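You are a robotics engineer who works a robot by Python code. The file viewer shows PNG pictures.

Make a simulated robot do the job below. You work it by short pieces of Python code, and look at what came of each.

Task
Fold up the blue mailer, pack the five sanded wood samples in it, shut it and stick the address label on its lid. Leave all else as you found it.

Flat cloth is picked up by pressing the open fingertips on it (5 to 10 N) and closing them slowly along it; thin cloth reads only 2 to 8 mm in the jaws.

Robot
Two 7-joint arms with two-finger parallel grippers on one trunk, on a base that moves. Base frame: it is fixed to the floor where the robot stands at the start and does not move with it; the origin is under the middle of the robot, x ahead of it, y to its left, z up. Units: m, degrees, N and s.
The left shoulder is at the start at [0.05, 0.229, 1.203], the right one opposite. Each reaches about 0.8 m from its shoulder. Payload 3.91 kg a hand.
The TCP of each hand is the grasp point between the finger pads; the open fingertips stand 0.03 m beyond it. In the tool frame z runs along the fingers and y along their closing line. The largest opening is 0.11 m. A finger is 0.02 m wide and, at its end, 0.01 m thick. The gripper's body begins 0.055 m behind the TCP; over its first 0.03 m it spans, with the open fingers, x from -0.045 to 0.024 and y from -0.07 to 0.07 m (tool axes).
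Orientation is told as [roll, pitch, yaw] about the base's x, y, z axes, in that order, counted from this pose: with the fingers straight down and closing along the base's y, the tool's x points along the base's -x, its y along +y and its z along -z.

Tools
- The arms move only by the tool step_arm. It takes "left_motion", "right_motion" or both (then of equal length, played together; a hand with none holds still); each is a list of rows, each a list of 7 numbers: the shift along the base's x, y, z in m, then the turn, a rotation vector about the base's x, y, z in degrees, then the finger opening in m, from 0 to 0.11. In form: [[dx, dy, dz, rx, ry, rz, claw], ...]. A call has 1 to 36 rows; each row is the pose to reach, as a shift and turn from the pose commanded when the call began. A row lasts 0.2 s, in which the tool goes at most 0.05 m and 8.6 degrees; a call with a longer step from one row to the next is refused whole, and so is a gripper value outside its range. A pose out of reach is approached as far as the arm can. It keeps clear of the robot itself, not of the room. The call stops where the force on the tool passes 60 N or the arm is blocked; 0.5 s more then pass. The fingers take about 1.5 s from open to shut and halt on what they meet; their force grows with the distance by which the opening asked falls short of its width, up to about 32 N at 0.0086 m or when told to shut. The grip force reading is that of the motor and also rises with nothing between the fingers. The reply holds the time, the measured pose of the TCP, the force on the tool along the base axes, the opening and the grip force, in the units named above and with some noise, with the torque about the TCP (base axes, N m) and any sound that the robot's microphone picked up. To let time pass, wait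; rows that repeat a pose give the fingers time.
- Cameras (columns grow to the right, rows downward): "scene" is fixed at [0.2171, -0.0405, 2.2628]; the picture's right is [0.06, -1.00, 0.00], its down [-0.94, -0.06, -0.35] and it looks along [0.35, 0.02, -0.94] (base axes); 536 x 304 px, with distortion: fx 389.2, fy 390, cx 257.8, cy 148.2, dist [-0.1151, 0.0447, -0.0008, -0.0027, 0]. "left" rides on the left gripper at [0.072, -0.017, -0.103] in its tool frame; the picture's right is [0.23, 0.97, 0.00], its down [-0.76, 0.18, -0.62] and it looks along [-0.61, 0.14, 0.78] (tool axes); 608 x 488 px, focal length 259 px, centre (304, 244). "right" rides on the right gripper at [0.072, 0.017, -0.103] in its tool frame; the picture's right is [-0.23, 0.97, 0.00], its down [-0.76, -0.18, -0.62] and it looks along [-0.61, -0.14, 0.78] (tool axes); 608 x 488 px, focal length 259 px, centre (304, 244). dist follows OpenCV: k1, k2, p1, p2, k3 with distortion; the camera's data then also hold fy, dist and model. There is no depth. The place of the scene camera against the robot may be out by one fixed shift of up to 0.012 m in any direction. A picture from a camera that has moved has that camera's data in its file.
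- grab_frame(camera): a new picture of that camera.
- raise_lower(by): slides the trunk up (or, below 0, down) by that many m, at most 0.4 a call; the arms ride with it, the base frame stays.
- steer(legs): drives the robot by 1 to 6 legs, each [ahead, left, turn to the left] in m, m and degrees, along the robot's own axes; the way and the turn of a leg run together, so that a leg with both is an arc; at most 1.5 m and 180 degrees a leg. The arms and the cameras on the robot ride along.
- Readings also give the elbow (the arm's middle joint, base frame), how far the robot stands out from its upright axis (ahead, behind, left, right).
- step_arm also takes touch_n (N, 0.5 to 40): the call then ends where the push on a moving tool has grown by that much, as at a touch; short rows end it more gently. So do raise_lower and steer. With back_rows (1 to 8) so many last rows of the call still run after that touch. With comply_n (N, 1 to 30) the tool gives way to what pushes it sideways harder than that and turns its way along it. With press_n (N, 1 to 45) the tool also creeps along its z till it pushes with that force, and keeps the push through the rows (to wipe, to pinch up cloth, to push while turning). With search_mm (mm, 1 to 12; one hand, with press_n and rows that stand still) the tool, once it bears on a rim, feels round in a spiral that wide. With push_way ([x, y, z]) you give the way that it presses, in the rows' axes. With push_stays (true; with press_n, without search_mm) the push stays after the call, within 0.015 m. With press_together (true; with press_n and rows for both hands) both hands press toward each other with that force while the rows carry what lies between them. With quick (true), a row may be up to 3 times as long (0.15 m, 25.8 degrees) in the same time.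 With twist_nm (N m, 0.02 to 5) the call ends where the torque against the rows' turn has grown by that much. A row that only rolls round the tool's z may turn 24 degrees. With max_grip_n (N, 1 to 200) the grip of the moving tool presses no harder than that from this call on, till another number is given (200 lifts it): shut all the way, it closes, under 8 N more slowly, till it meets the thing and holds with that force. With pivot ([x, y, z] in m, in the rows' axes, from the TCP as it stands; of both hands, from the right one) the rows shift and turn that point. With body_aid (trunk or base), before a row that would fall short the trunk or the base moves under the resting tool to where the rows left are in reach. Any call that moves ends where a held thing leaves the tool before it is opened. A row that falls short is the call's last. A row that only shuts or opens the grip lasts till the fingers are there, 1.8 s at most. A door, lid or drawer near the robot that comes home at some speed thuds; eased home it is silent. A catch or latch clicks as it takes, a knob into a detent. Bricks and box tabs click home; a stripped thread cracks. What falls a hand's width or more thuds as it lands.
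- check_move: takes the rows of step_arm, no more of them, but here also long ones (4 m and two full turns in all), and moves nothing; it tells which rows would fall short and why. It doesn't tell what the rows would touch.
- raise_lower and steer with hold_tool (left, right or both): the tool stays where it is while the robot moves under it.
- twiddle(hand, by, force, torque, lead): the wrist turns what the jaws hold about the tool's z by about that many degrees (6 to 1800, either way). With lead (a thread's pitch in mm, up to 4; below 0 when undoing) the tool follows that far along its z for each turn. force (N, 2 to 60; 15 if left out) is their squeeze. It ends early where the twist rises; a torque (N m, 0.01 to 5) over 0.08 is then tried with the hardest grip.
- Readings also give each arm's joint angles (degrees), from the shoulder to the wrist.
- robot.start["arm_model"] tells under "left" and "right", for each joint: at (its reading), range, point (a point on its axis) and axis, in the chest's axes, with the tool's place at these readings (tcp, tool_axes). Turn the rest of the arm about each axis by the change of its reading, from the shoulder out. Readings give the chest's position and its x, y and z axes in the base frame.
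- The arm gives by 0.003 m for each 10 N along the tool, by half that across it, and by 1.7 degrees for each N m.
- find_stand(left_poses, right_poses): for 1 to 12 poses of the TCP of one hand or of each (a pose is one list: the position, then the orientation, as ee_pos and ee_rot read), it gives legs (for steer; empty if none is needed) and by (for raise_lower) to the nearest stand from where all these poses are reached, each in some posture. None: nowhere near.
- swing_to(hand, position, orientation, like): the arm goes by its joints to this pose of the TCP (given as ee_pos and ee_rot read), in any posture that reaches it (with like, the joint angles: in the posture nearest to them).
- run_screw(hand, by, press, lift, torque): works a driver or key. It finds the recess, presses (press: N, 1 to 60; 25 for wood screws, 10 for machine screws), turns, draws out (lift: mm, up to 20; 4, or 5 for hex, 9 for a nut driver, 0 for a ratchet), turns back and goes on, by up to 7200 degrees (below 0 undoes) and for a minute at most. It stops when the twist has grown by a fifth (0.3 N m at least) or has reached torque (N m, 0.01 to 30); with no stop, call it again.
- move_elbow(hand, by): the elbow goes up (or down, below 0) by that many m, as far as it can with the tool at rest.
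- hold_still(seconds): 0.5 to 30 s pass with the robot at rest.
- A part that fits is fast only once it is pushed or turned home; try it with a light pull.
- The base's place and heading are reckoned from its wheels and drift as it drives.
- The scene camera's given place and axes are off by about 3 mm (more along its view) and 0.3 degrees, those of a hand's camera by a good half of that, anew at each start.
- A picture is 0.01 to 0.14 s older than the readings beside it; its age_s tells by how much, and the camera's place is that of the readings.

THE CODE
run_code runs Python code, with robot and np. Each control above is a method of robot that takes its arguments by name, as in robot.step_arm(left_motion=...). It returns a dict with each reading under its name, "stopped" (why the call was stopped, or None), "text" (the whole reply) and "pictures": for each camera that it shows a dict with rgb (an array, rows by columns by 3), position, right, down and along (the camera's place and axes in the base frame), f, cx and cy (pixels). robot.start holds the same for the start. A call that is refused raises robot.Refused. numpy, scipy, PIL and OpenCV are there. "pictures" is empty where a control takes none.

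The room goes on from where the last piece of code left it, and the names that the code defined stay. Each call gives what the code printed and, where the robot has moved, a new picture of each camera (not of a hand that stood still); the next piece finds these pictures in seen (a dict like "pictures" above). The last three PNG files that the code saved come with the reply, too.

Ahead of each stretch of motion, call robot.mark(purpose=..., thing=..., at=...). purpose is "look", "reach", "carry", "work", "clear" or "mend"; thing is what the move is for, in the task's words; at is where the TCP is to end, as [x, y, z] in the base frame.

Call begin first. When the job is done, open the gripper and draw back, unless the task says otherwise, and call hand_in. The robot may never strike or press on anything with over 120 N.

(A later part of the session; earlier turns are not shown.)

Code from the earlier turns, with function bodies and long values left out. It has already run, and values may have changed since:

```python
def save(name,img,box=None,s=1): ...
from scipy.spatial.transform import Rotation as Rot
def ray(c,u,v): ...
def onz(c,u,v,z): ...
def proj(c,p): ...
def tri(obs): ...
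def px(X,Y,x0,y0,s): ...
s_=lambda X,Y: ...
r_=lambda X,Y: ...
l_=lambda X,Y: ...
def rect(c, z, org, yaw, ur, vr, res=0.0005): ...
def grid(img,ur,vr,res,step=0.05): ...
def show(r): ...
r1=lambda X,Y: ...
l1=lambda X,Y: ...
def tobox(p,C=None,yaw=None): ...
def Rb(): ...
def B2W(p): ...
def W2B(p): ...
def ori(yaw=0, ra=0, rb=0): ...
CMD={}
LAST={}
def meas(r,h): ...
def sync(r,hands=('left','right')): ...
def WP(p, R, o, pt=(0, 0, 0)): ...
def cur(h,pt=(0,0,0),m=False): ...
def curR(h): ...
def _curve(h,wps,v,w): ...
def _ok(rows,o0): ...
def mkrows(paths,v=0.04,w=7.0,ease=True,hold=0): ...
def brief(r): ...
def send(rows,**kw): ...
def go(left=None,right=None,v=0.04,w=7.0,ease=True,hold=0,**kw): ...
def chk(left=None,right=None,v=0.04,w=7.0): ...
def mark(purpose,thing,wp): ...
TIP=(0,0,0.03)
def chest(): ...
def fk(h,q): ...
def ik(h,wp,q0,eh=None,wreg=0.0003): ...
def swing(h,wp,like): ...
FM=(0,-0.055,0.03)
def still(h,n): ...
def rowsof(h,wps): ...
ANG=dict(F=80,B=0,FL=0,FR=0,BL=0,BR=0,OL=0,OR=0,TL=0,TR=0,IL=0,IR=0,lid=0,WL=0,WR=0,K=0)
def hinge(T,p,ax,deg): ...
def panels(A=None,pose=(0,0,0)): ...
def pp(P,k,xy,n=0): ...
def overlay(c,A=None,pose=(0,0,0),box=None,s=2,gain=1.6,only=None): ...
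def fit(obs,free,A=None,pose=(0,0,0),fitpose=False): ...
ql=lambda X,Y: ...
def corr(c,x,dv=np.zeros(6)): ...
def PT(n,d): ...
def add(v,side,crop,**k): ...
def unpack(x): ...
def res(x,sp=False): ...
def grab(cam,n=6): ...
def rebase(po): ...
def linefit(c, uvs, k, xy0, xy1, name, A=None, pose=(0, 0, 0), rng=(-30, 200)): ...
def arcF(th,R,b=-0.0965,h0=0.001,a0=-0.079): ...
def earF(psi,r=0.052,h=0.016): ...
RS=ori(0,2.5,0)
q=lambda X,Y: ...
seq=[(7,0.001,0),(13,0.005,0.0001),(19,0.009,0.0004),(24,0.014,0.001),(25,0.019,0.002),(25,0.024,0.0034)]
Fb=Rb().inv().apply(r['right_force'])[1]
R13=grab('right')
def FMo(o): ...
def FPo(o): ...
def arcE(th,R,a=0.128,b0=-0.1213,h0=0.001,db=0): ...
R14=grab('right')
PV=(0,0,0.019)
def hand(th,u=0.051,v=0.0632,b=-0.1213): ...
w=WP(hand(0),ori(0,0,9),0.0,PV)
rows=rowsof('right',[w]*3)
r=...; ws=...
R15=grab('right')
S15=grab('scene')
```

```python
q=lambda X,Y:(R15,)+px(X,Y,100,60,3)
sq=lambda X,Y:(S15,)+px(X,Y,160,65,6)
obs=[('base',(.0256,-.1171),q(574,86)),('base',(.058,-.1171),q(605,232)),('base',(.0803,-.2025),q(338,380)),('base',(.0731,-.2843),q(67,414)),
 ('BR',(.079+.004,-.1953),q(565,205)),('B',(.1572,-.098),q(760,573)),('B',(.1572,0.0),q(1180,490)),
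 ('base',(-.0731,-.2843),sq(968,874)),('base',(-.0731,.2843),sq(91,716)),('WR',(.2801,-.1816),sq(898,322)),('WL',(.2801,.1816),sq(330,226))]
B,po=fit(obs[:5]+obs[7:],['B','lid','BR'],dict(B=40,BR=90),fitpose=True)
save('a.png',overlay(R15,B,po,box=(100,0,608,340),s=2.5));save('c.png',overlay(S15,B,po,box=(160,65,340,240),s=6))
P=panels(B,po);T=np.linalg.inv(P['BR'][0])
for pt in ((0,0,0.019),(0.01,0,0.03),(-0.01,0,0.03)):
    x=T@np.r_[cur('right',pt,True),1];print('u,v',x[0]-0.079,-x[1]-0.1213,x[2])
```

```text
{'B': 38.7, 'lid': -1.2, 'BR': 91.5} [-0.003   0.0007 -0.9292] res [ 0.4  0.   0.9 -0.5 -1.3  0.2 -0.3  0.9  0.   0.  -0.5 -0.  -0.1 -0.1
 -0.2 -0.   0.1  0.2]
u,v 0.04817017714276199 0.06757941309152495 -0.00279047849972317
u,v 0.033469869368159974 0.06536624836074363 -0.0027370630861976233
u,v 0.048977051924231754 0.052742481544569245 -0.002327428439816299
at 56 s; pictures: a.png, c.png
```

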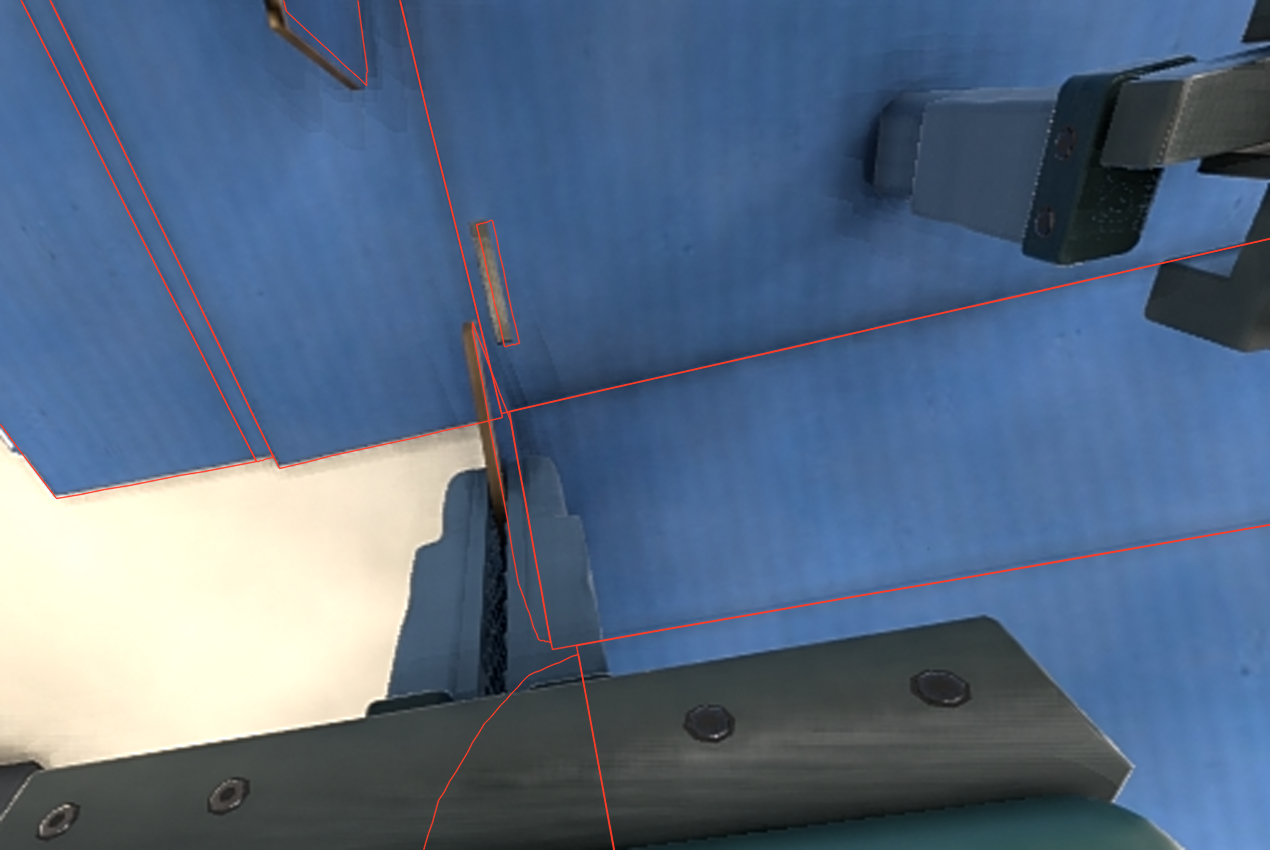

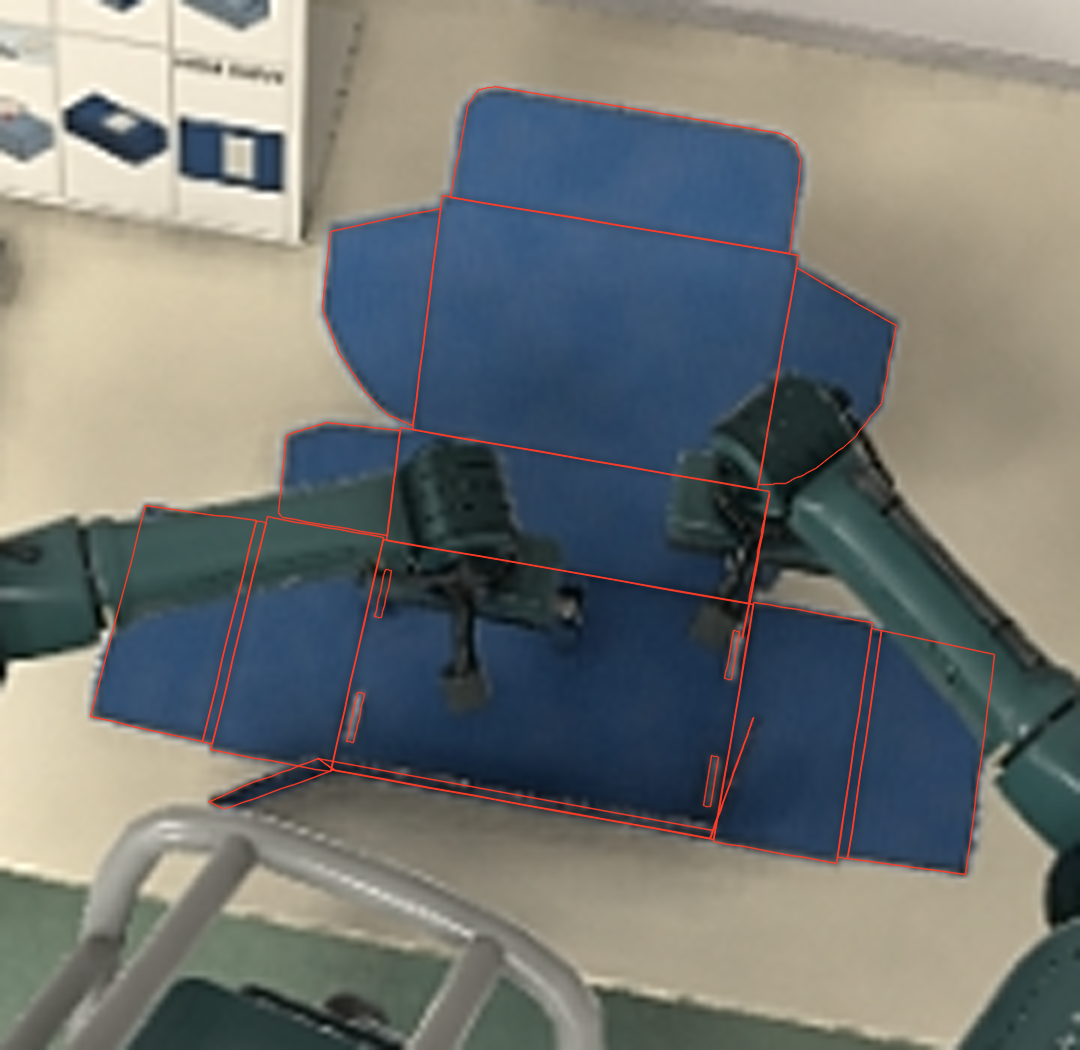

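```python
rebase(po);ANG.update(B=39,BR=90)
print(cur('right',PV),cur('right',PV,True))
def pol(p,R,b=-0.1225): 
    t=np.radians(p);return np.array([0.079+R*np.cos(t),b,0.001+R*np.sin(t)])
ws=[WP(pol(p,R),ori(0,0,l),0.0,PV) for p,R,l in ((104,0.079,-1),(114,0.076,-3),(124,0.073,-5),(134,0.070,-7),(143,0.067,-8))]
chk(None,ws,v=0.011)
mark('work','fold up the back wall of the blue mailer',ws[-1])
r=go(None,ws,v=0.011)
print(cur('right',PV,True))
R16=grab('right');S16=grab('scene');save('a.png',overlay(R16,dict(B=82),box=(100,0,608,340),s=2.5));save('c.png',overlay(S16,dict(B=82),box=(160,65,340,240),s=6))
```

```text
{'C': array([0.6246, 0.0108, 0.799 ]), 'yaw': np.float64(-6.939226203830794)}
[ 0.0712 -0.1208  0.0812] [ 0.0744 -0.1223  0.0844]
7 rows: every row is in reach
t=58.3 stopped=None
 L tcp(box mm)=[33.8 52.3 33.5] rpy=[ 0.1 -0.5 -0.9] F=[ 0.2  1.7 29.3] M=[ 0.23  0.11 -0.21] open=0.1096 grip=0.0 q=[  62   15  -84   80 -117   84 -115] elb=[-0.1   0.31  0.26]
 R tcp(box mm)=[  20.7 -120.5   67.2] rpy=[ 0.1 -8.8 -0.1] F=[-7.5 -1.6 14.9] M=[-0.04 -0.14 -0.07] open=0.0027 grip=13.8 q=[ 55  38 -74 103  55 -86  62] elb=[-0.17 -0.37  0.27]
  >> left_still pressing with: 30
  >> right joints allow a turn about the tool's z of: [160.0, -240.0]
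[ 0.0236 -0.1205  0.0484]
at 58 s; pictures: scene, right, a.png, c.png
```

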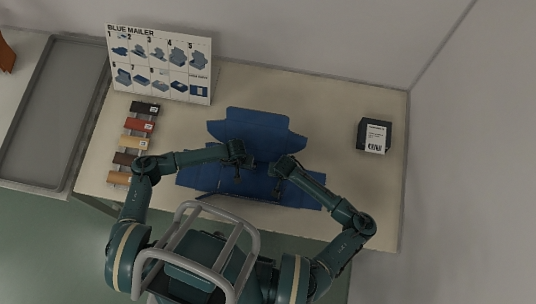

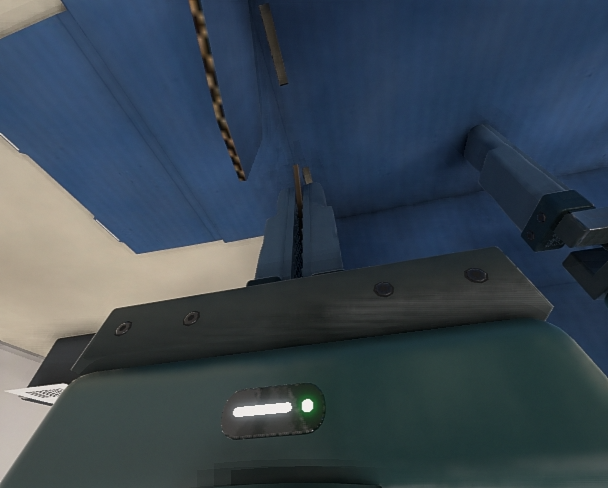

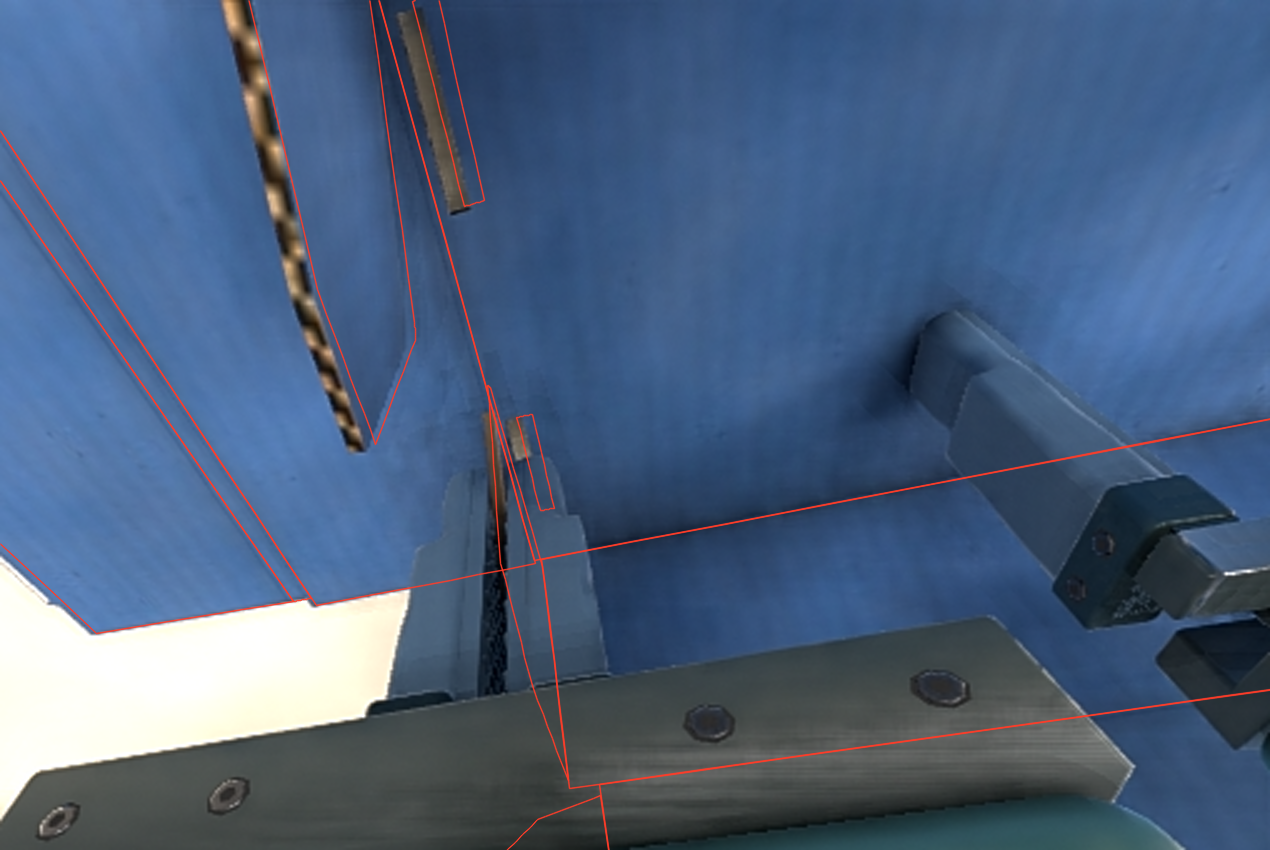

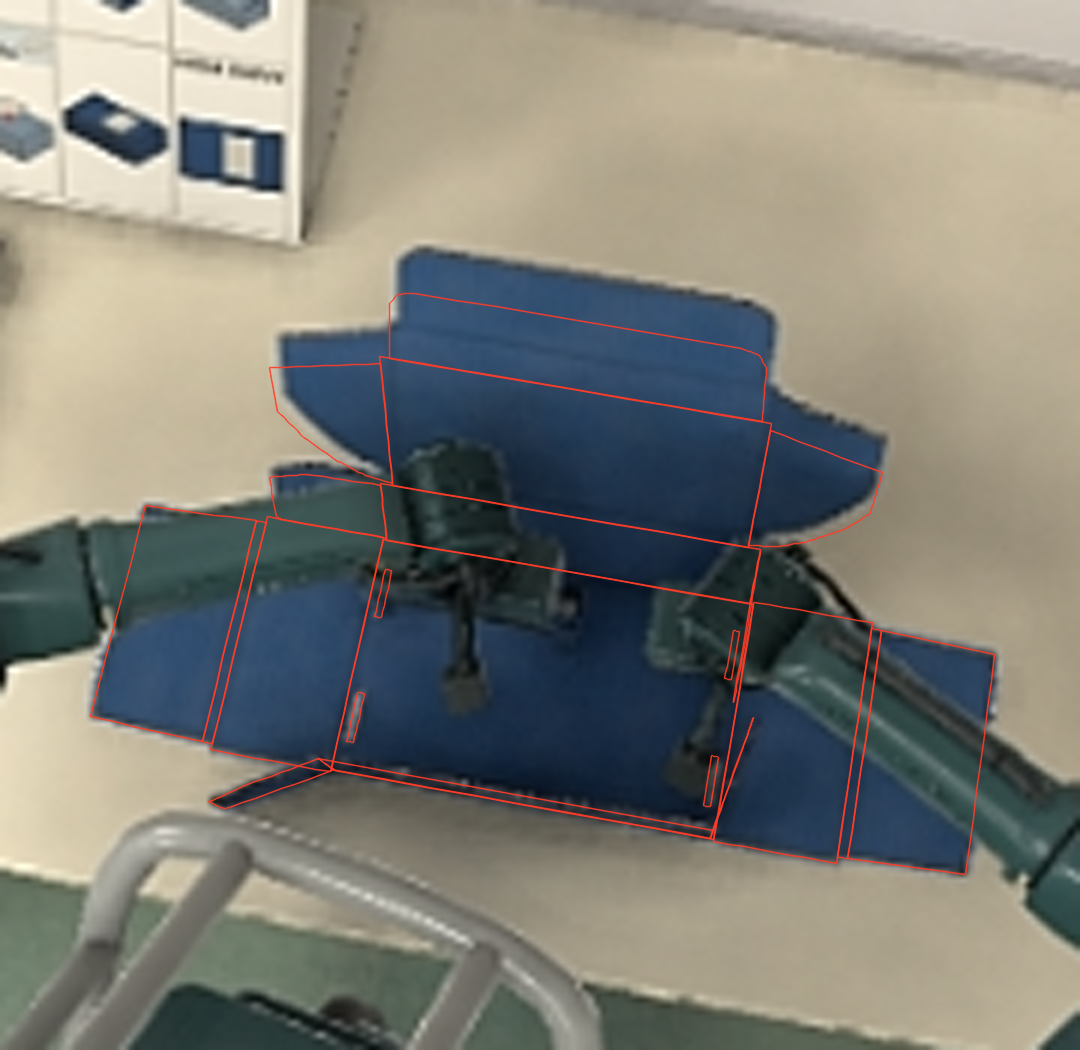

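```python
print(cur('right',TIP),cur('right',TIP,True))
ws=[WP([0.024,-0.1225,0.015],ori(0,0,-8),0.0,TIP),WP([0.026,-0.1225,-0.004],ori(0,0,-7),0.0,TIP)]
mark('work','fold up the back wall of the blue mailer',ws[-1])
r=go(None,ws,v=0.008,hold=1)
print(cur('right',TIP,True))
R17=grab('right');S17=grab('scene');save('a.png',overlay(R17,dict(B=90),box=(100,0,608,340),s=2.5));save('c.png',overlay(S17,dict(B=90),box=(160,65,340,240),s=6))
```

```text
[ 0.027  -0.1225  0.0304] [ 0.0253 -0.1205  0.0376]
t=59.8 stopped=None
 L tcp(box mm)=[34.2 52.1 33.5] rpy=[ 0.  -0.7 -0.5] F=[ 2.   1.7 30.3] M=[ 0.23  0.09 -0.1 ] open=0.1096 grip=0.0 q=[  62   15  -84   80 -117   84 -115] elb=[-0.1   0.31  0.26]
 R tcp(box mm)=[  19.5 -120.    35.4] rpy=[ 0.  -7.7  0.1] F=[-11.4  -0.9  19. ] M=[ 0.01 -0.09 -0.07] open=0.0028 grip=13.9 q=[ 54  37 -77 100  54 -82  61] elb=[-0.16 -0.37  0.26]
  >> left_still pressing with: 30
  >> right joints allow a turn about the tool's z of: [160.0, -240.0]
[ 0.0236 -0.12    0.0057]
at 60 s; pictures: scene, right, a.png, c.png
```

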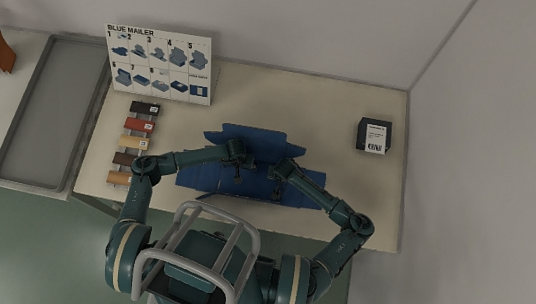

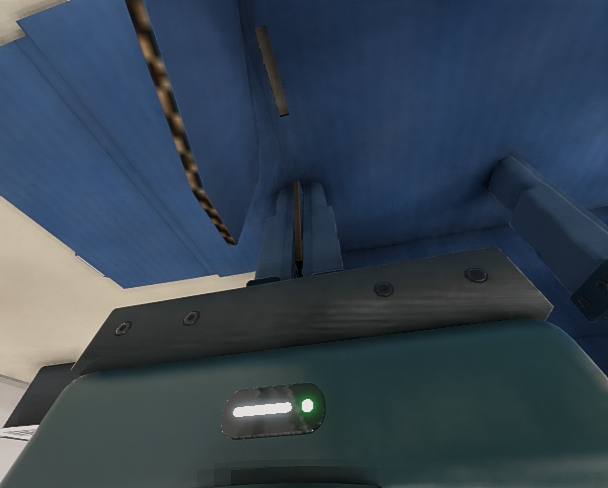

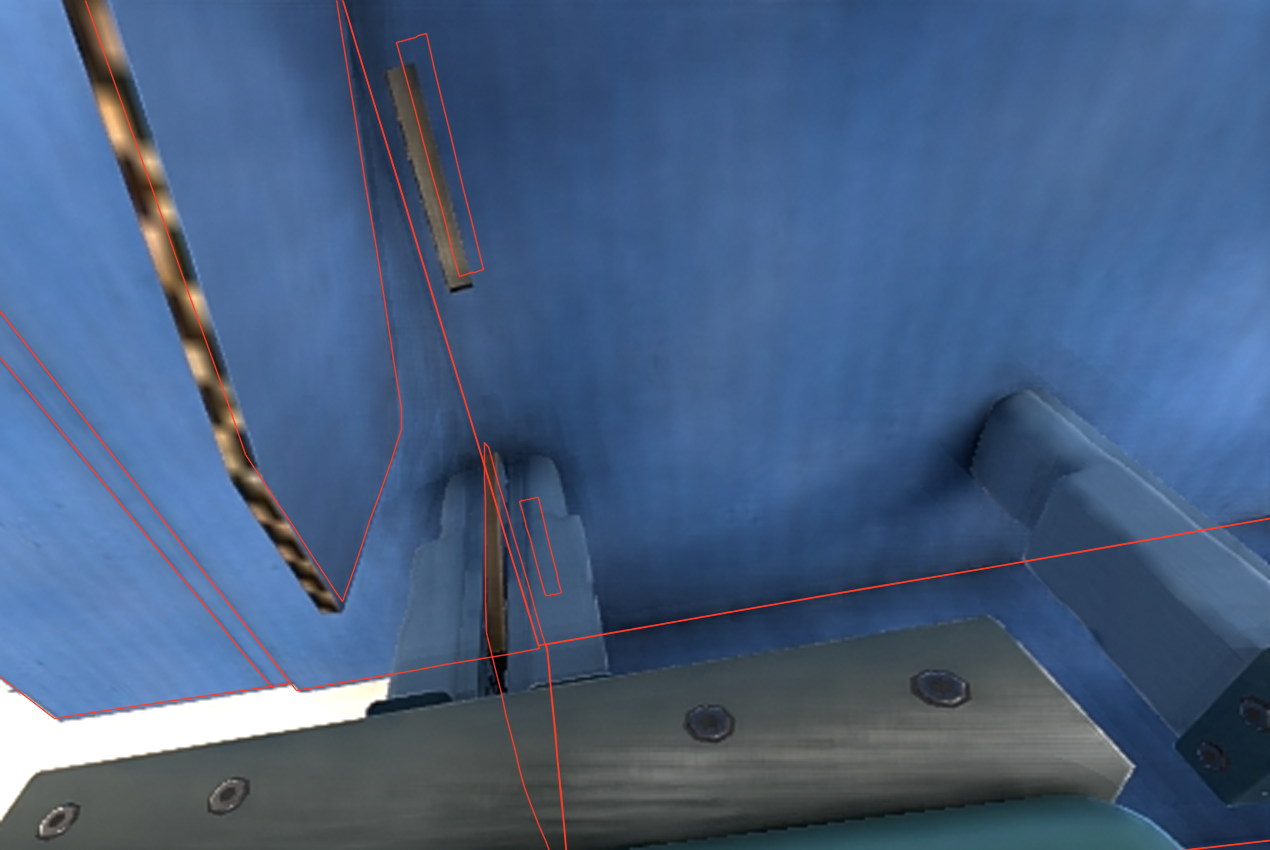

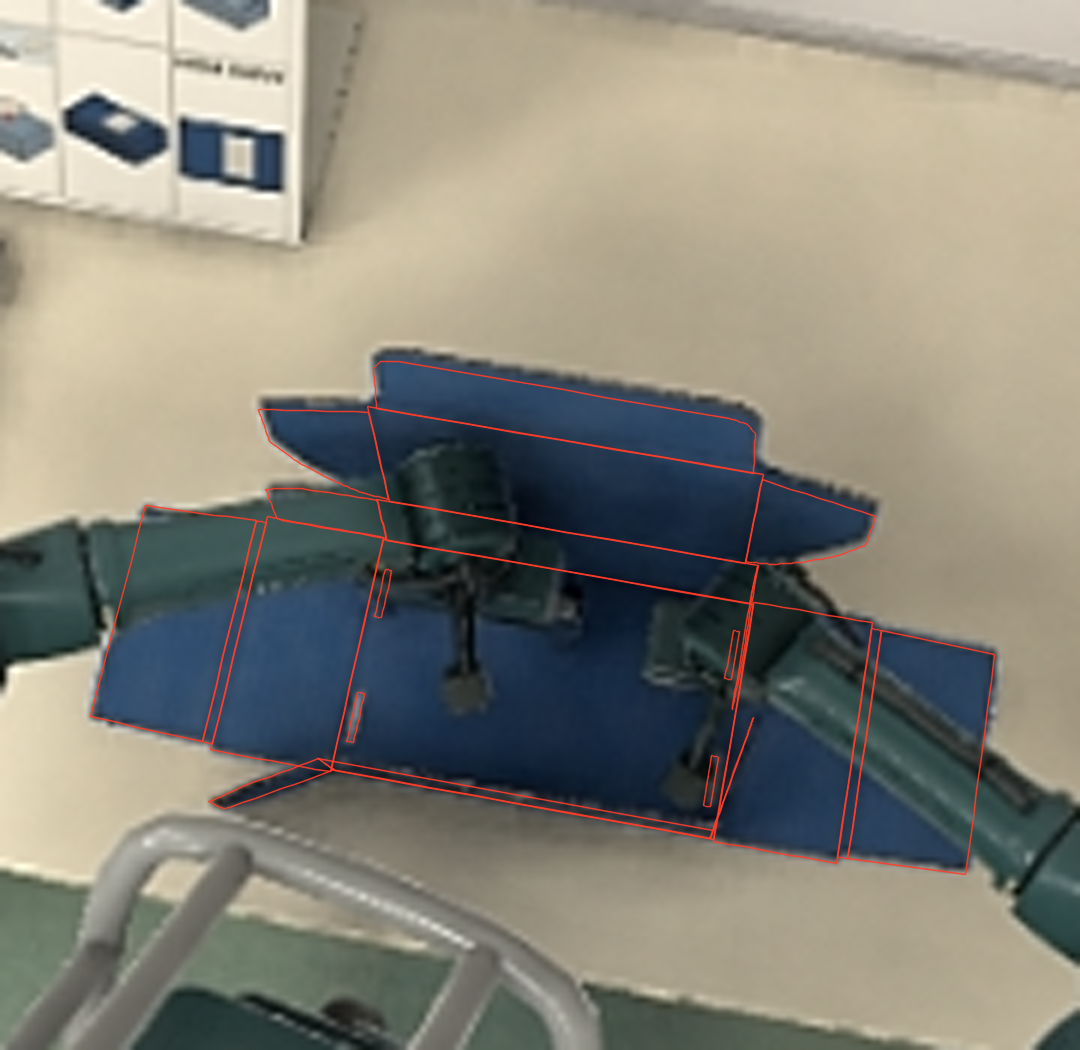

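```python
p=cur('right',TIP)
w=WP(p+[-0.003,0,0],ori(0,0,-5.5),0.0,TIP)
mark('work','hold the back wall and base of the blue mailer',w)
r=send({'right':rowsof('right',[w]*5)},press_n=27,push_stays=True)
print(cur('right',TIP,True))
r=send(still('right',3),max_grip_n=200,press_n=27,push_stays=True)
print(cur('right',TIP,True))
R18=grab('right');S18=grab('scene');L18=grab('left');save('c.png',overlay(S18,dict(B=89),box=(160,65,340,240),s=6));save('b.png',overlay(L18,dict(B=89)))
```

```text
t=61.0 stopped=None
 L tcp(box mm)=[34.2 52.1 33.5] rpy=[ 0.  -0.7 -0.5] F=[ 3.   0.1 29.5] M=[ 0.25  0.1  -0.14] open=0.1096 grip=0.0 q=[  62   15  -84   80 -117   84 -115] elb=[-0.1   0.31  0.26]
 R tcp(box mm)=[  20.  -121.4   36.2] rpy=[ 0.1 -6.4  0. ] F=[-7.9 -2.5 27.3] M=[-0.23  0.01 -0.06] open=0.0028 grip=14.0 q=[ 54  36 -76  98  55 -82  60] elb=[-0.16 -0.37  0.25]
  >> left_mean force: [2.58, 0.8, 29.91]
  >> left_still pressing with: 30
  >> right_mean force: [-7.86, -2.13, 24.99]
  >> right_still pressing with: 27
  >> right joints allow a turn about the tool's z of: [160.0, -240.0]
[ 0.0234 -0.1213  0.0064]
t=61.8 stopped=None
 L tcp(box mm)=[34.2 52.1 33.5] rpy=[ 0.  -0.7 -0.5] F=[ 2.  -0.5 28.3] M=[ 0.24  0.12 -0.08] open=0.1096 grip=0.1 q=[  62   15  -84   80 -117   84 -115] elb=[-0.1   0.31  0.26]
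 R tcp(box mm)=[  20.  -121.4   36.2] rpy=[ 0.1 -6.4  0. ] F=[-8.6 -0.7 27.7] M=[-0.25  0.02 -0.11] open=0.0027 grip=13.5 q=[ 54  36 -76  98  55 -82  60] elb=[-0.16 -0.37  0.25]
  >> left_mean force: [2.72, 0.16, 29.68]
  >> left_still pressing with: 30
  >> right_mean force: [-7.9, -0.97, 26.0]
  >> right_still pressing with: 27
  >> right joints allow a turn about the tool's z of: [160.0, -240.0]
[ 0.0234 -0.1213  0.0064]
at 62 s; pictures: scene, c.png, b.png
```

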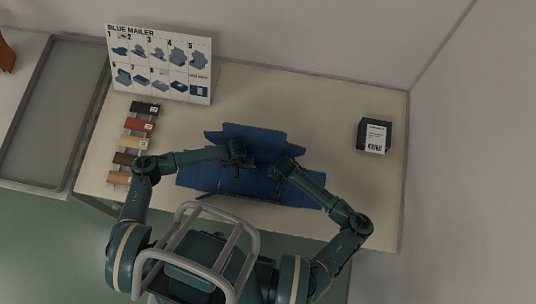

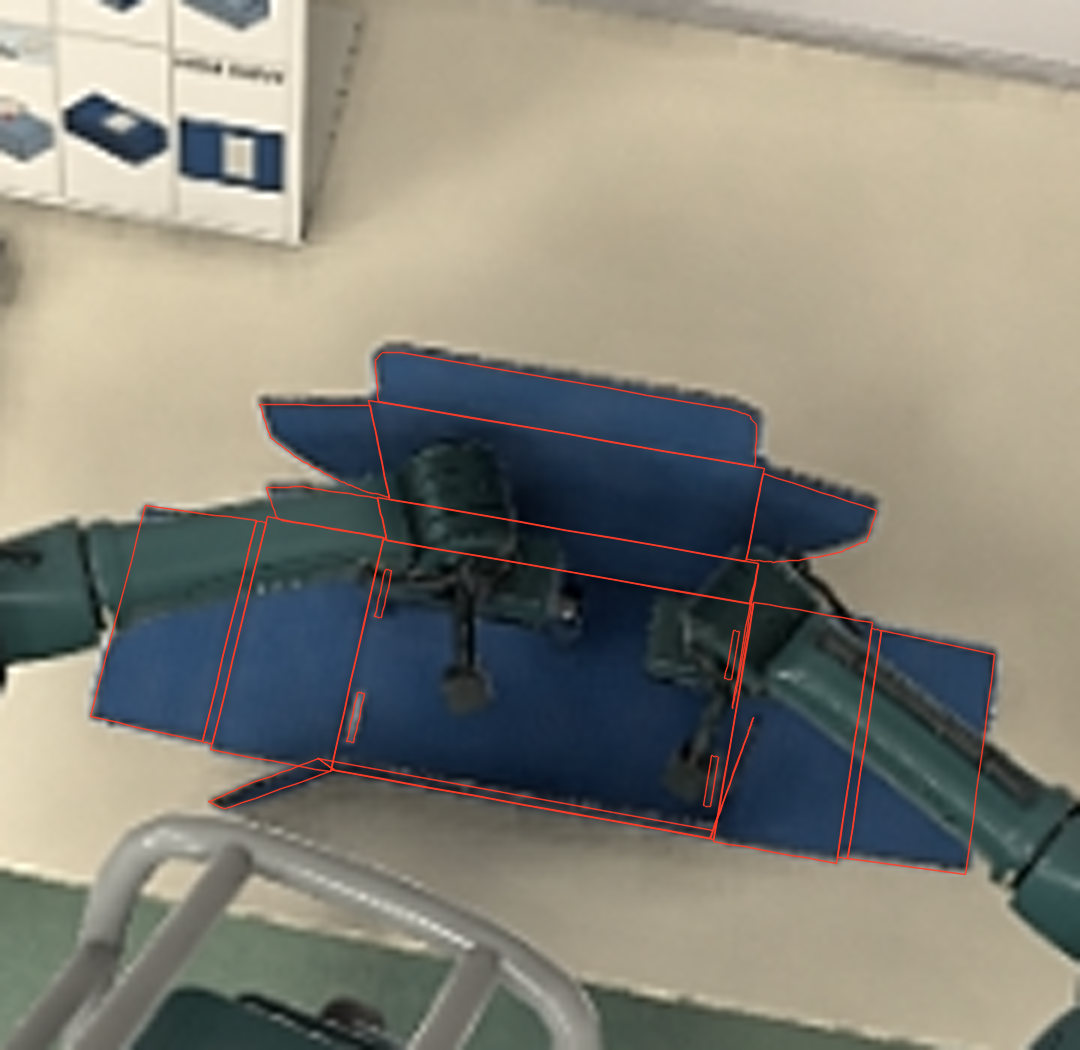

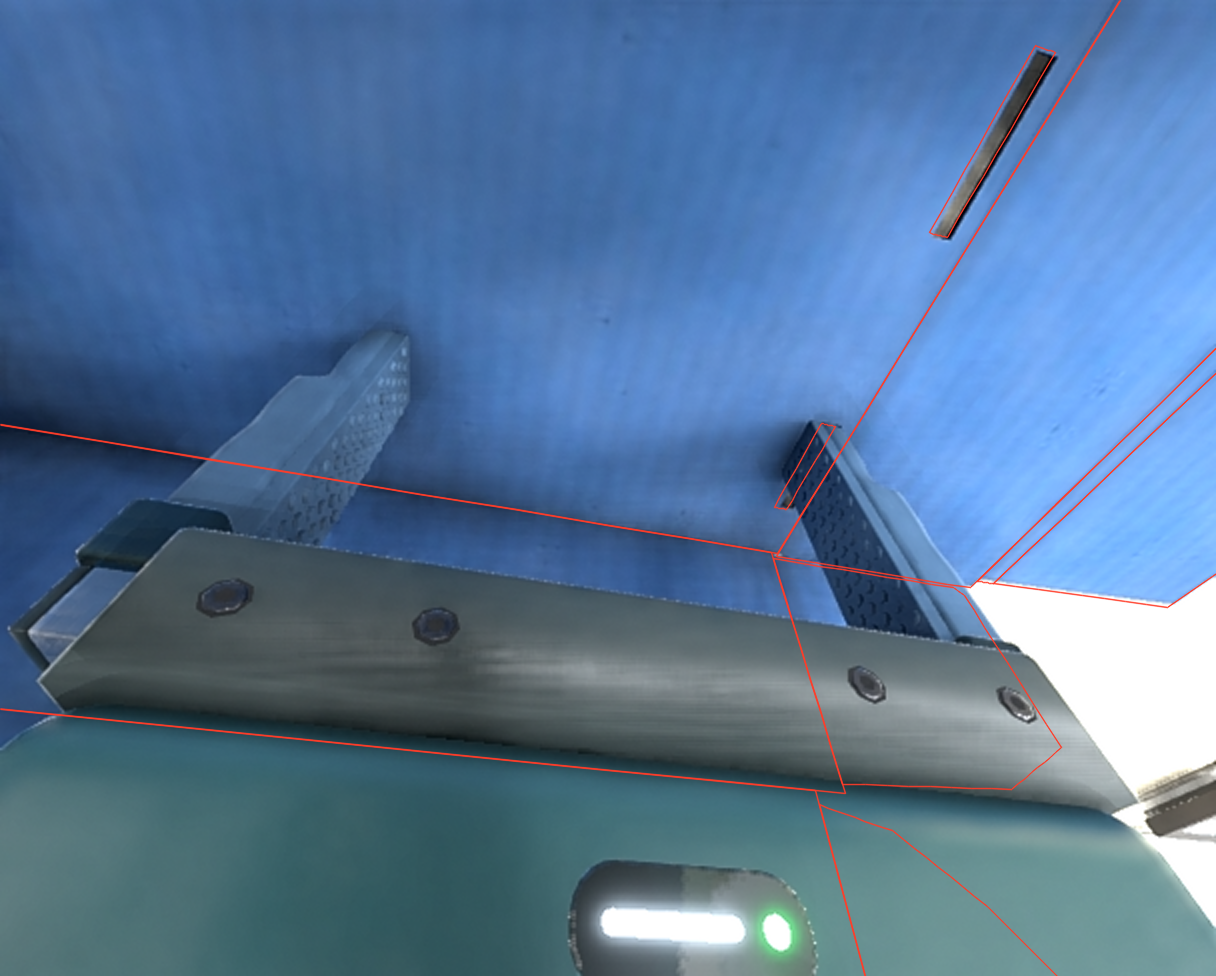

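```python
ANG.update(B=88.5,BR=90,lid=-0.5,F=82,FL=-30,FR=80)
from matplotlib.path import Path as MPath
```

```text
Traceback (most recent call last):
  File "code47", line 3, in <module>
    from matplotlib.path import Path as MPath
ModuleNotFoundError: No module named 'matplotlib'
at 62 s; pictures: none, as the robot has not moved
```

```python
ANG.update(B=88.5,BR=90,lid=-0.5,F=82,FL=-30,FR=80)
def boxpts(x,y,z,d=0.006):
    g=[np.linspace(a,b,max(2,int(np.ceil((b-a)/d))+1)) for a,b in (x,y,z)]
    X=np.stack(np.meshgrid(*g,indexing='ij'),-1).reshape(-1,3)
    on=np.zeros(len(X),bool)
    for i,(a,b) in enumerate((x,y,z)): on|=np.isclose(X[:,i],a)|np.isclose(X[:,i],b)
    return X[on]
_t=np.radians(np.arange(0,360,12))
_wr=np.array([[0.042*np.cos(t),0.042*np.sin(t),z] for t in _t for z in np.arange(-0.235,-0.085,0.008)])
def handpts(h,o):
    s=1 if h=='right' else -1
    return {'f+':np.vstack([boxpts((-.01,.01),(o/2,o/2+.01),(0,.03),.004),boxpts((-.011,.011),(o/2,o/2+.015),(-.055,0),.005)]),
     'f-':np.vstack([boxpts((-.01,.01),(-o/2-.01,-o/2),(0,.03),.004),boxpts((-.011,.011),(-o/2-.015,-o/2),(-.055,0),.005)]),
     'body':boxpts((-.045,.024),(-.07,.07),(-.085,-.055)),'cam':boxpts((.057,.092),(s*.017-.016,s*.017+.016),(-.125,-.09)),'wrist':_wr}
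def polydist(X,T,poly):
    Y=(X-T[:3,3])@T[:3,:3];V=np.array(poly);W=np.roll(V,-1,0);E=W-V
    d=Y[:,None,:2]-V[None];t=np.clip((d*E).sum(-1)/(E*E).sum(-1),0,1)
    e=np.linalg.norm(d-t[...,None]*E,axis=-1).min(1);cr=E[None,:,0]*d[...,1]-E[None,:,1]*d[...,0]
    ins=(cr>=0).all(1)|(cr<=0).all(1);e[ins]=0
    return np.hypot(e,Y[:,2]).min()
def clear(h,wp,A=None,lim=0.008,skip=()):
    P=panels(A);out=[]
    for n,X in handpts(h,wp[2]).items():
        X=W2B(wp[0]+wp[1].apply(X))
        if X[:,2].min()<lim: out.append('%s/table %.0f'%(n,X[:,2].min()*1e3))
        for k,(T,poly) in P.items():
            if k.startswith('slot') or k in skip: continue
            d=polydist(X,T,poly)
            if d<lim: out.append('%s/%s %.0f'%(n,k,d*1e3))
    return out
def track(h,wps,As=None,lim=0.008,sub=3,skip=()):
    q=np.array(LAST['r'][h+'_joint angles'],float);prev=CMD[h]
    for i,w in enumerate(wps):
        msg=[]
        for t in np.arange(1,sub+1)/sub:
            wi=[prev[0]+(w[0]-prev[0])*t,Rot.from_rotvec((w[1]*prev[1].inv()).as_rotvec()*t)*prev[1],prev[2]+(w[2]-prev[2])*t]
            A=None
            if As:
                A0={**ANG,**(As[i-1] if i else {})};A1={**ANG,**As[i]};A={k:A0[k]+(A1[k]-A0[k])*t for k in A1}
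            c=clear(h,wi,A,lim,skip)
            if c: msg.append('%.1f:%s'%(t,','.join(c)))
        q,e,ea=ik(h,w,q);print(i,np.round(q).astype(int),'ERR %.3f %.1f'%(e,ea) if e>0.001 or ea>0.5 else '',' | '.join(msg));prev=w
CFa=(-0.01,-0.01,0.03);CFb=(0.01,-0.01,0.03)
def earLF(psi,r=0.052,h=0.024):
    t=np.radians(psi);return np.array([-0.081+r*np.sin(t),0.1213+r*np.cos(t),h])
def earLB(psi,r=0.054,h=0.026):
    t=np.radians(psi);return np.array([0.0795-r*np.sin(t),0.1213+r*np.cos(t),h])
RB1=ori(0,-45,0);RB2=ori(0,-42,-16)
w1=[WP([0.028,0.065,0.018],ori(0,-3,-4),0.10,TIP),WP([0.015,0.135,0.03],ori(0,-18,-6),0.06,TIP),WP([0.03,0.205,0.032],ori(0,-36,-4),0.02,TIP),WP([0.068,0.218,0.028],RB1,0.0,TIP),WP([0.096,0.212,0.024],RB1,0.0,TIP),WP([0.087,0.178,0.026],RB1,0,CFb)]
A1=[{}]*len(w1)
ps=(12,35,60,85,110,135,154)
w2=[WP(earLB(p),ori(0,-45+3*min(p/60,1),-16*min(p/60,1)),0,CFb if p<90 else CFa) for p in ps];A2=[dict(BL=p) for p in ps]
track('left',w1+w2,A1+A2,skip=('base','OL','TL','IL'))
chk(w1+w2,v=0.03)
```

```text
0 [  61   21  -83   90 -119   82 -111]  0.3:f+/table 6,body/lid 7,body/WL 7
1 [  55   42  -76  104 -112   67 -122]  
2 [  45   54  -63   94  -85   58 -156]  
3 [  44   46  -58   75  -72   66 -172]  
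4 [  39   34  -37   66  -89   78 -172]  
5 [  39   32  -38   66  -90   77 -171]  0.3:f-/BL 7 | 0.7:f+/BL 7,f-/BL 7 | 1.0:f+/BL 7,f-/BL 6
6 [  34   35  -38   75  -92   73 -168]  0.3:f+/BL 6,f-/BL 4 | 0.7:f+/BL 4,f-/BL 2 | 1.0:f+/BL 2,f-/BL 0
7 [  28   39  -37   86  -96   66 -166]  0.3:f+/BL 3,f-/BL 0 | 0.7:f+/BL 4,f-/BL 0 | 1.0:f+/BL 5,f-/BL 0,body/WL 6
8 [  23   40  -37   95 -102   59 -163]  0.3:f+/BL 6,f-/BL 0,body/WL 7 | 0.7:f+/BL 7,f-/BL 0 | 1.0:f+/BL 7,f-/BL 0
9 [  23   39  -38   97 -106   59 -159]  0.3:f+/BL 8,f-/BL 0 | 0.7:f+/BL 8,f-/BL 0 | 1.0:f+/BL 8,f-/BL 0
10 [  21   37  -40  100 -110   58 -155]  0.3:f+/BL 7,f-/BL 0 | 0.7:f+/BL 6,f-/BL 0 | 1.0:f+/table 8,f+/BL 6,f-/BL 0
11 [  24   33  -42   98 -112   58 -154]  0.3:f+/table 8,f+/BL 6,f-/BL 0 | 0.7:f+/table 8,f+/BL 5,f-/BL 0 | 1.0:f+/table 8,f+/BL 4,f-/BL 0
12 [  26   31  -42   94 -112   59 -155]  0.3:f+/table 8,f+/BL 3,f-/BL 0 | 0.7:f+/table 8,f+/BL 2,f-/BL 0 | 1.0:f+/table 8,f+/BL 2,f-/BL 0,body/WL 8
17 rows: left hand would fall short: row 9, 10 (row 9: joint 7 at its end (1 is at the shoulder); short by 0.007 m and 0.0 degrees; another posture of the arm reaches the last pose; with body_aid the robot looks for a place from which the rows are in reach)
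at 62 s; pictures: scene
```

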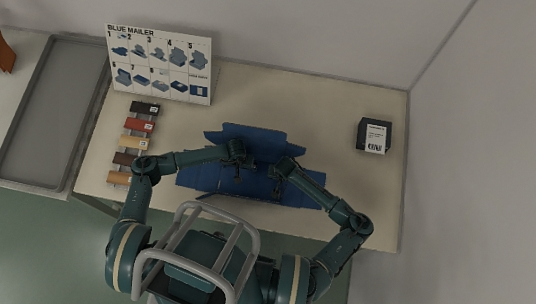

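```python
RB1=ori(12,-47,-2)
w1=[WP([0.028,0.065,0.018],ori(0,-3,-4),0.10,TIP),WP([0.015,0.135,0.03],ori(4,-18,-6),0.06,TIP),WP([0.03,0.205,0.032],ori(10,-38,-4),0.02,TIP),WP([0.068,0.219,0.028],RB1,0.0,TIP),WP([0.097,0.212,0.024],RB1,0.0,TIP),WP([0.088,0.179,0.028],RB1,0,CFb)]
ps=(12,35,60,85,110,135,154)
w2=[WP(earLB(p,h=0.028),ori(12-9*min(p/85,1),-47+4*min(p/60,1),-2-18*min(p/60,1)),0,CFb if p<90 else CFa) for p in ps];A2=[dict(BL=p) for p in ps]
track('left',w1+w2,A1+A2,skip=('base','OL','TL','IL','BL'))
chk(w1+w2,v=0.03)
```

```text
0 [  61   21  -83   90 -119   82 -111]  0.3:f+/table 6,body/lid 7,body/WL 7
1 [  55   42  -76  104 -113   67 -119]  
2 [  43   53  -61   93  -83   58 -149]  
3 [  42   47  -56   75  -71   65 -163]  
4 [  46   41  -56   66  -71   68 -165]  
5 [  47   40  -59   67  -72   65 -163]  
6 [  43   44  -59   77  -75   59 -162]  
7 [  39   48  -59   88  -81   50 -162]  
8 [  36   51  -60   97  -91   41 -158]  0.3:body/WL 7
9 [  37   49  -62   99  -96   40 -155]  
10 [  35   47  -63  102 -103   39 -149]  
11 [  37   43  -64   99 -105   40 -147]  
12 [  39   41  -65   96 -104   41 -147]  
18 rows: every row is in reach
at 62 s; pictures: scene
```

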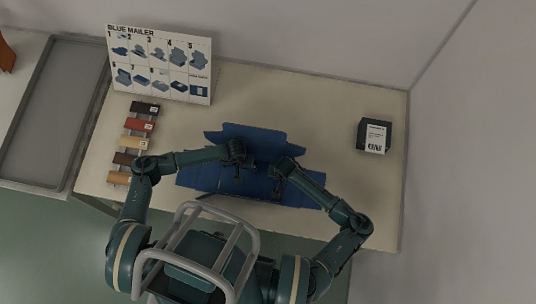

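```python
sync(LAST['r'],['left']);p=cur('left',TIP)
mark('reach','left back ear of the blue mailer',w1[-1])
r=go([WP(p+[-0.002,0,0.02],curR('left'),0.11,TIP),WP([0.02,0.11,0.04],ori(3,-12,-6),0.075,TIP)],v=0.025)
sync(r,['left'])
r=go(w1[2:],v=0.03)
print(cur('left',CFb,True),cur('left',CFb))
L19=grab('left');S19=grab('scene');save('b.png',overlay(L19));save('c.png',overlay(S19,box=(160,65,340,240),s=6))
```

```text
t=63.9 stopped=None
 L tcp(box mm)=[ 16.4 118.5  52.4] rpy=[-12.3  -4.9   3.1] F=[0.1 0.5 0.4] M=[ 0.02 -0.02  0.02] open=0.0753 grip=0.1 q=[  58   35  -79  100 -117   73 -114] elb=[-0.15  0.42  0.27]
 R tcp(box mm)=[  20.3 -121.4   36.2] rpy=[ 0.2 -6.   0. ] F=[-9.2 -2.2 25.8] M=[-0.08  0.03 -0.04] open=0.0027 grip=13.9 q=[ 54  36 -76  98  56 -83  60] elb=[-0.16 -0.37  0.25]
  >> right_still pressing with: 27
  >> left joints allow a turn about the tool's z of: [60.0, -320.0]
t=66.2 stopped=None
 L tcp(box mm)=[ 94.9 207.8  40.9] rpy=[-46.3   6.8   7.9] F=[-0.2 -0.2  1.1] M=[-0.01  0.02  0.02] open=0.0000 grip=25.0 q=[  48   40  -63   67  -70   63 -164] elb=[-0.18  0.44  0.25]
 R tcp(box mm)=[  20.4 -121.3   36.2] rpy=[ 0.2 -6.   0. ] F=[-8.4 -1.8 27.3] M=[-0.17  0.01 -0.01] open=0.0027 grip=13.8 q=[ 54  36 -76  98  56 -83  60] elb=[-0.16 -0.37  0.25]
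  >> right_still pressing with: 27
  >> left joints allow a turn about the tool's z of: [10.0, -360.0]
[0.0874 0.1779 0.0287] [0.088 0.179 0.028]
at 66 s; pictures: scene, left, b.png, c.png
```

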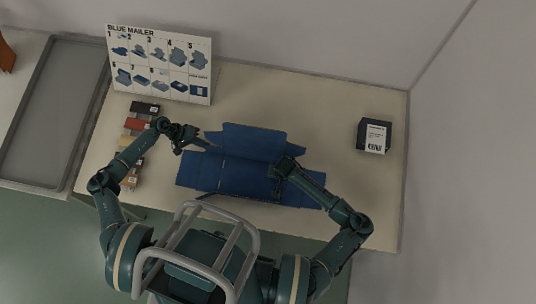

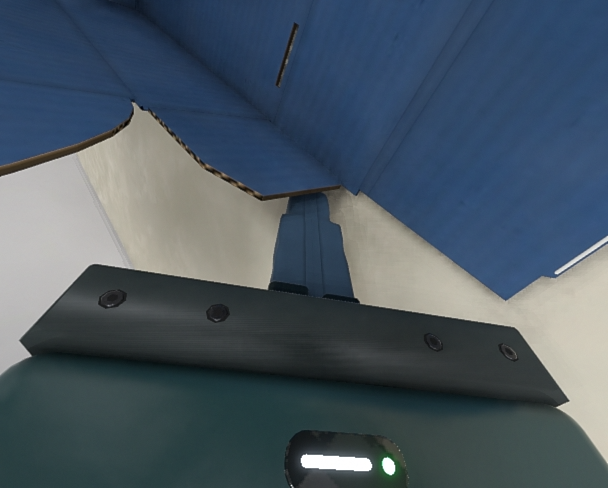

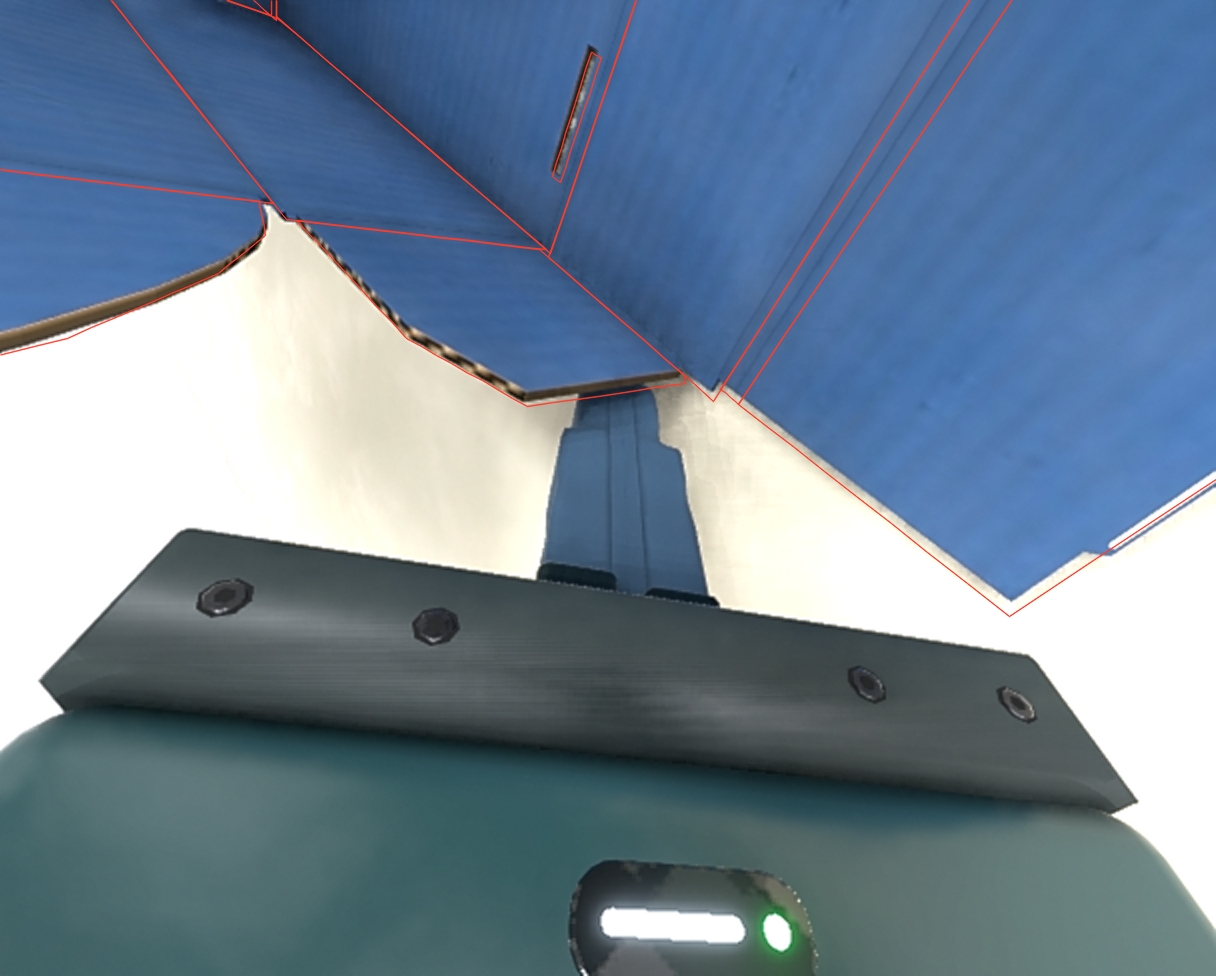

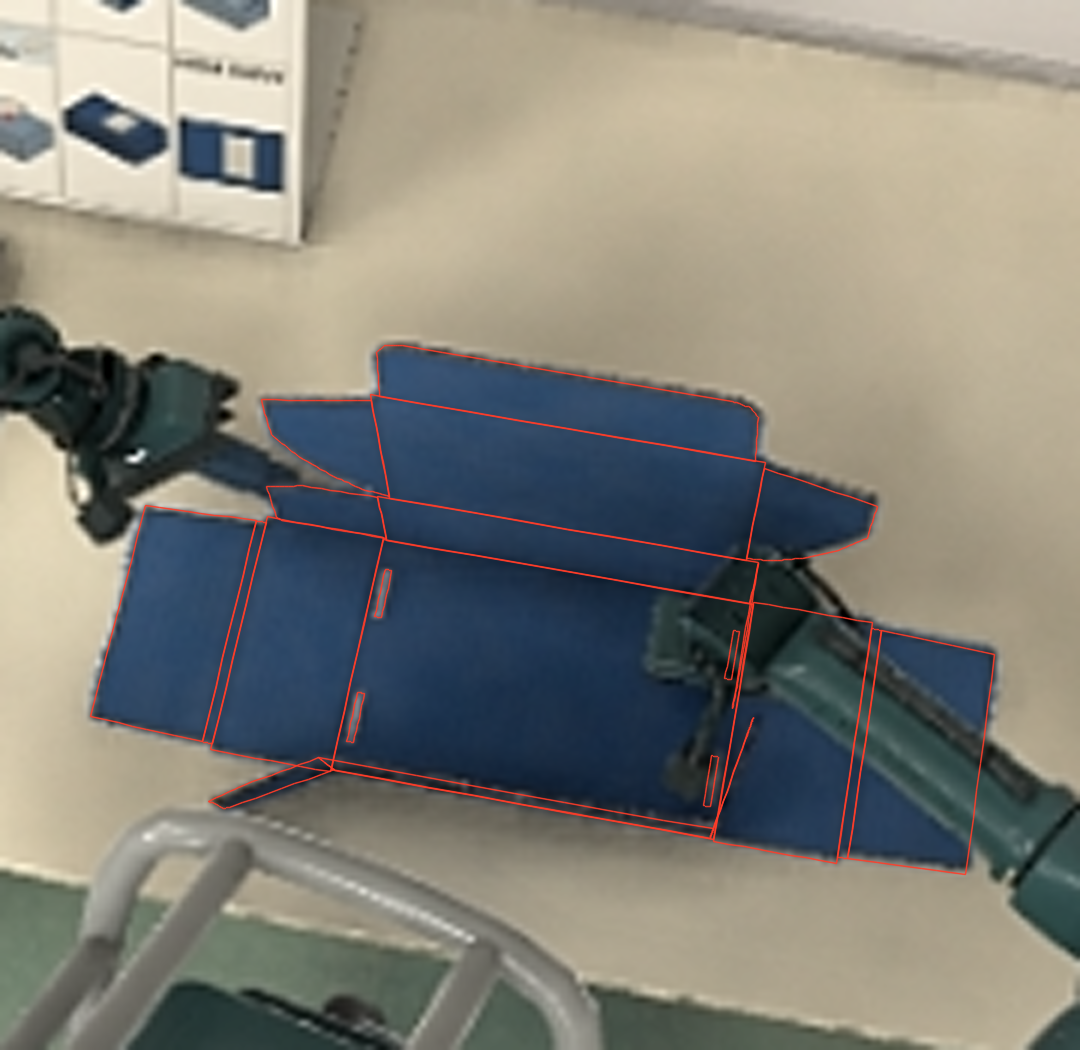

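```python
mark('work','left back ear of the blue mailer',w2[-1])
r=go(w2[:4],v=0.02)
L19=grab('left');S19=grab('scene');save('b.png',overlay(L19,dict(BL=85)));save('c.png',overlay(S19,dict(BL=85),box=(160,65,340,240),s=6))
```

```text
t=68.2 stopped=None
 L tcp(box mm)=[ 28.9 152.1  45. ] rpy=[-43.7 -17.9   2.5] F=[0.6 0.9 0. ] M=[ 0.   -0.02  0.  ] open=0.0000 grip=25.0 q=[  40   50  -67  100  -95   38 -154] elb=[-0.23  0.48  0.25]
 R tcp(box mm)=[  20.8 -119.4   35.2] rpy=[ 0.2 -6.   0.2] F=[-9.7 -1.4 27.1] M=[-0.13 -0.01 -0.03] open=0.0027 grip=14.1 q=[ 54  36 -76  98  56 -82  60] elb=[-0.16 -0.37  0.25]
  >> right_still pressing with: 27
  >> left joints allow a turn about the tool's z of: [10.0, -330.0]
at 68 s; pictures: scene, left, b.png, c.png
```

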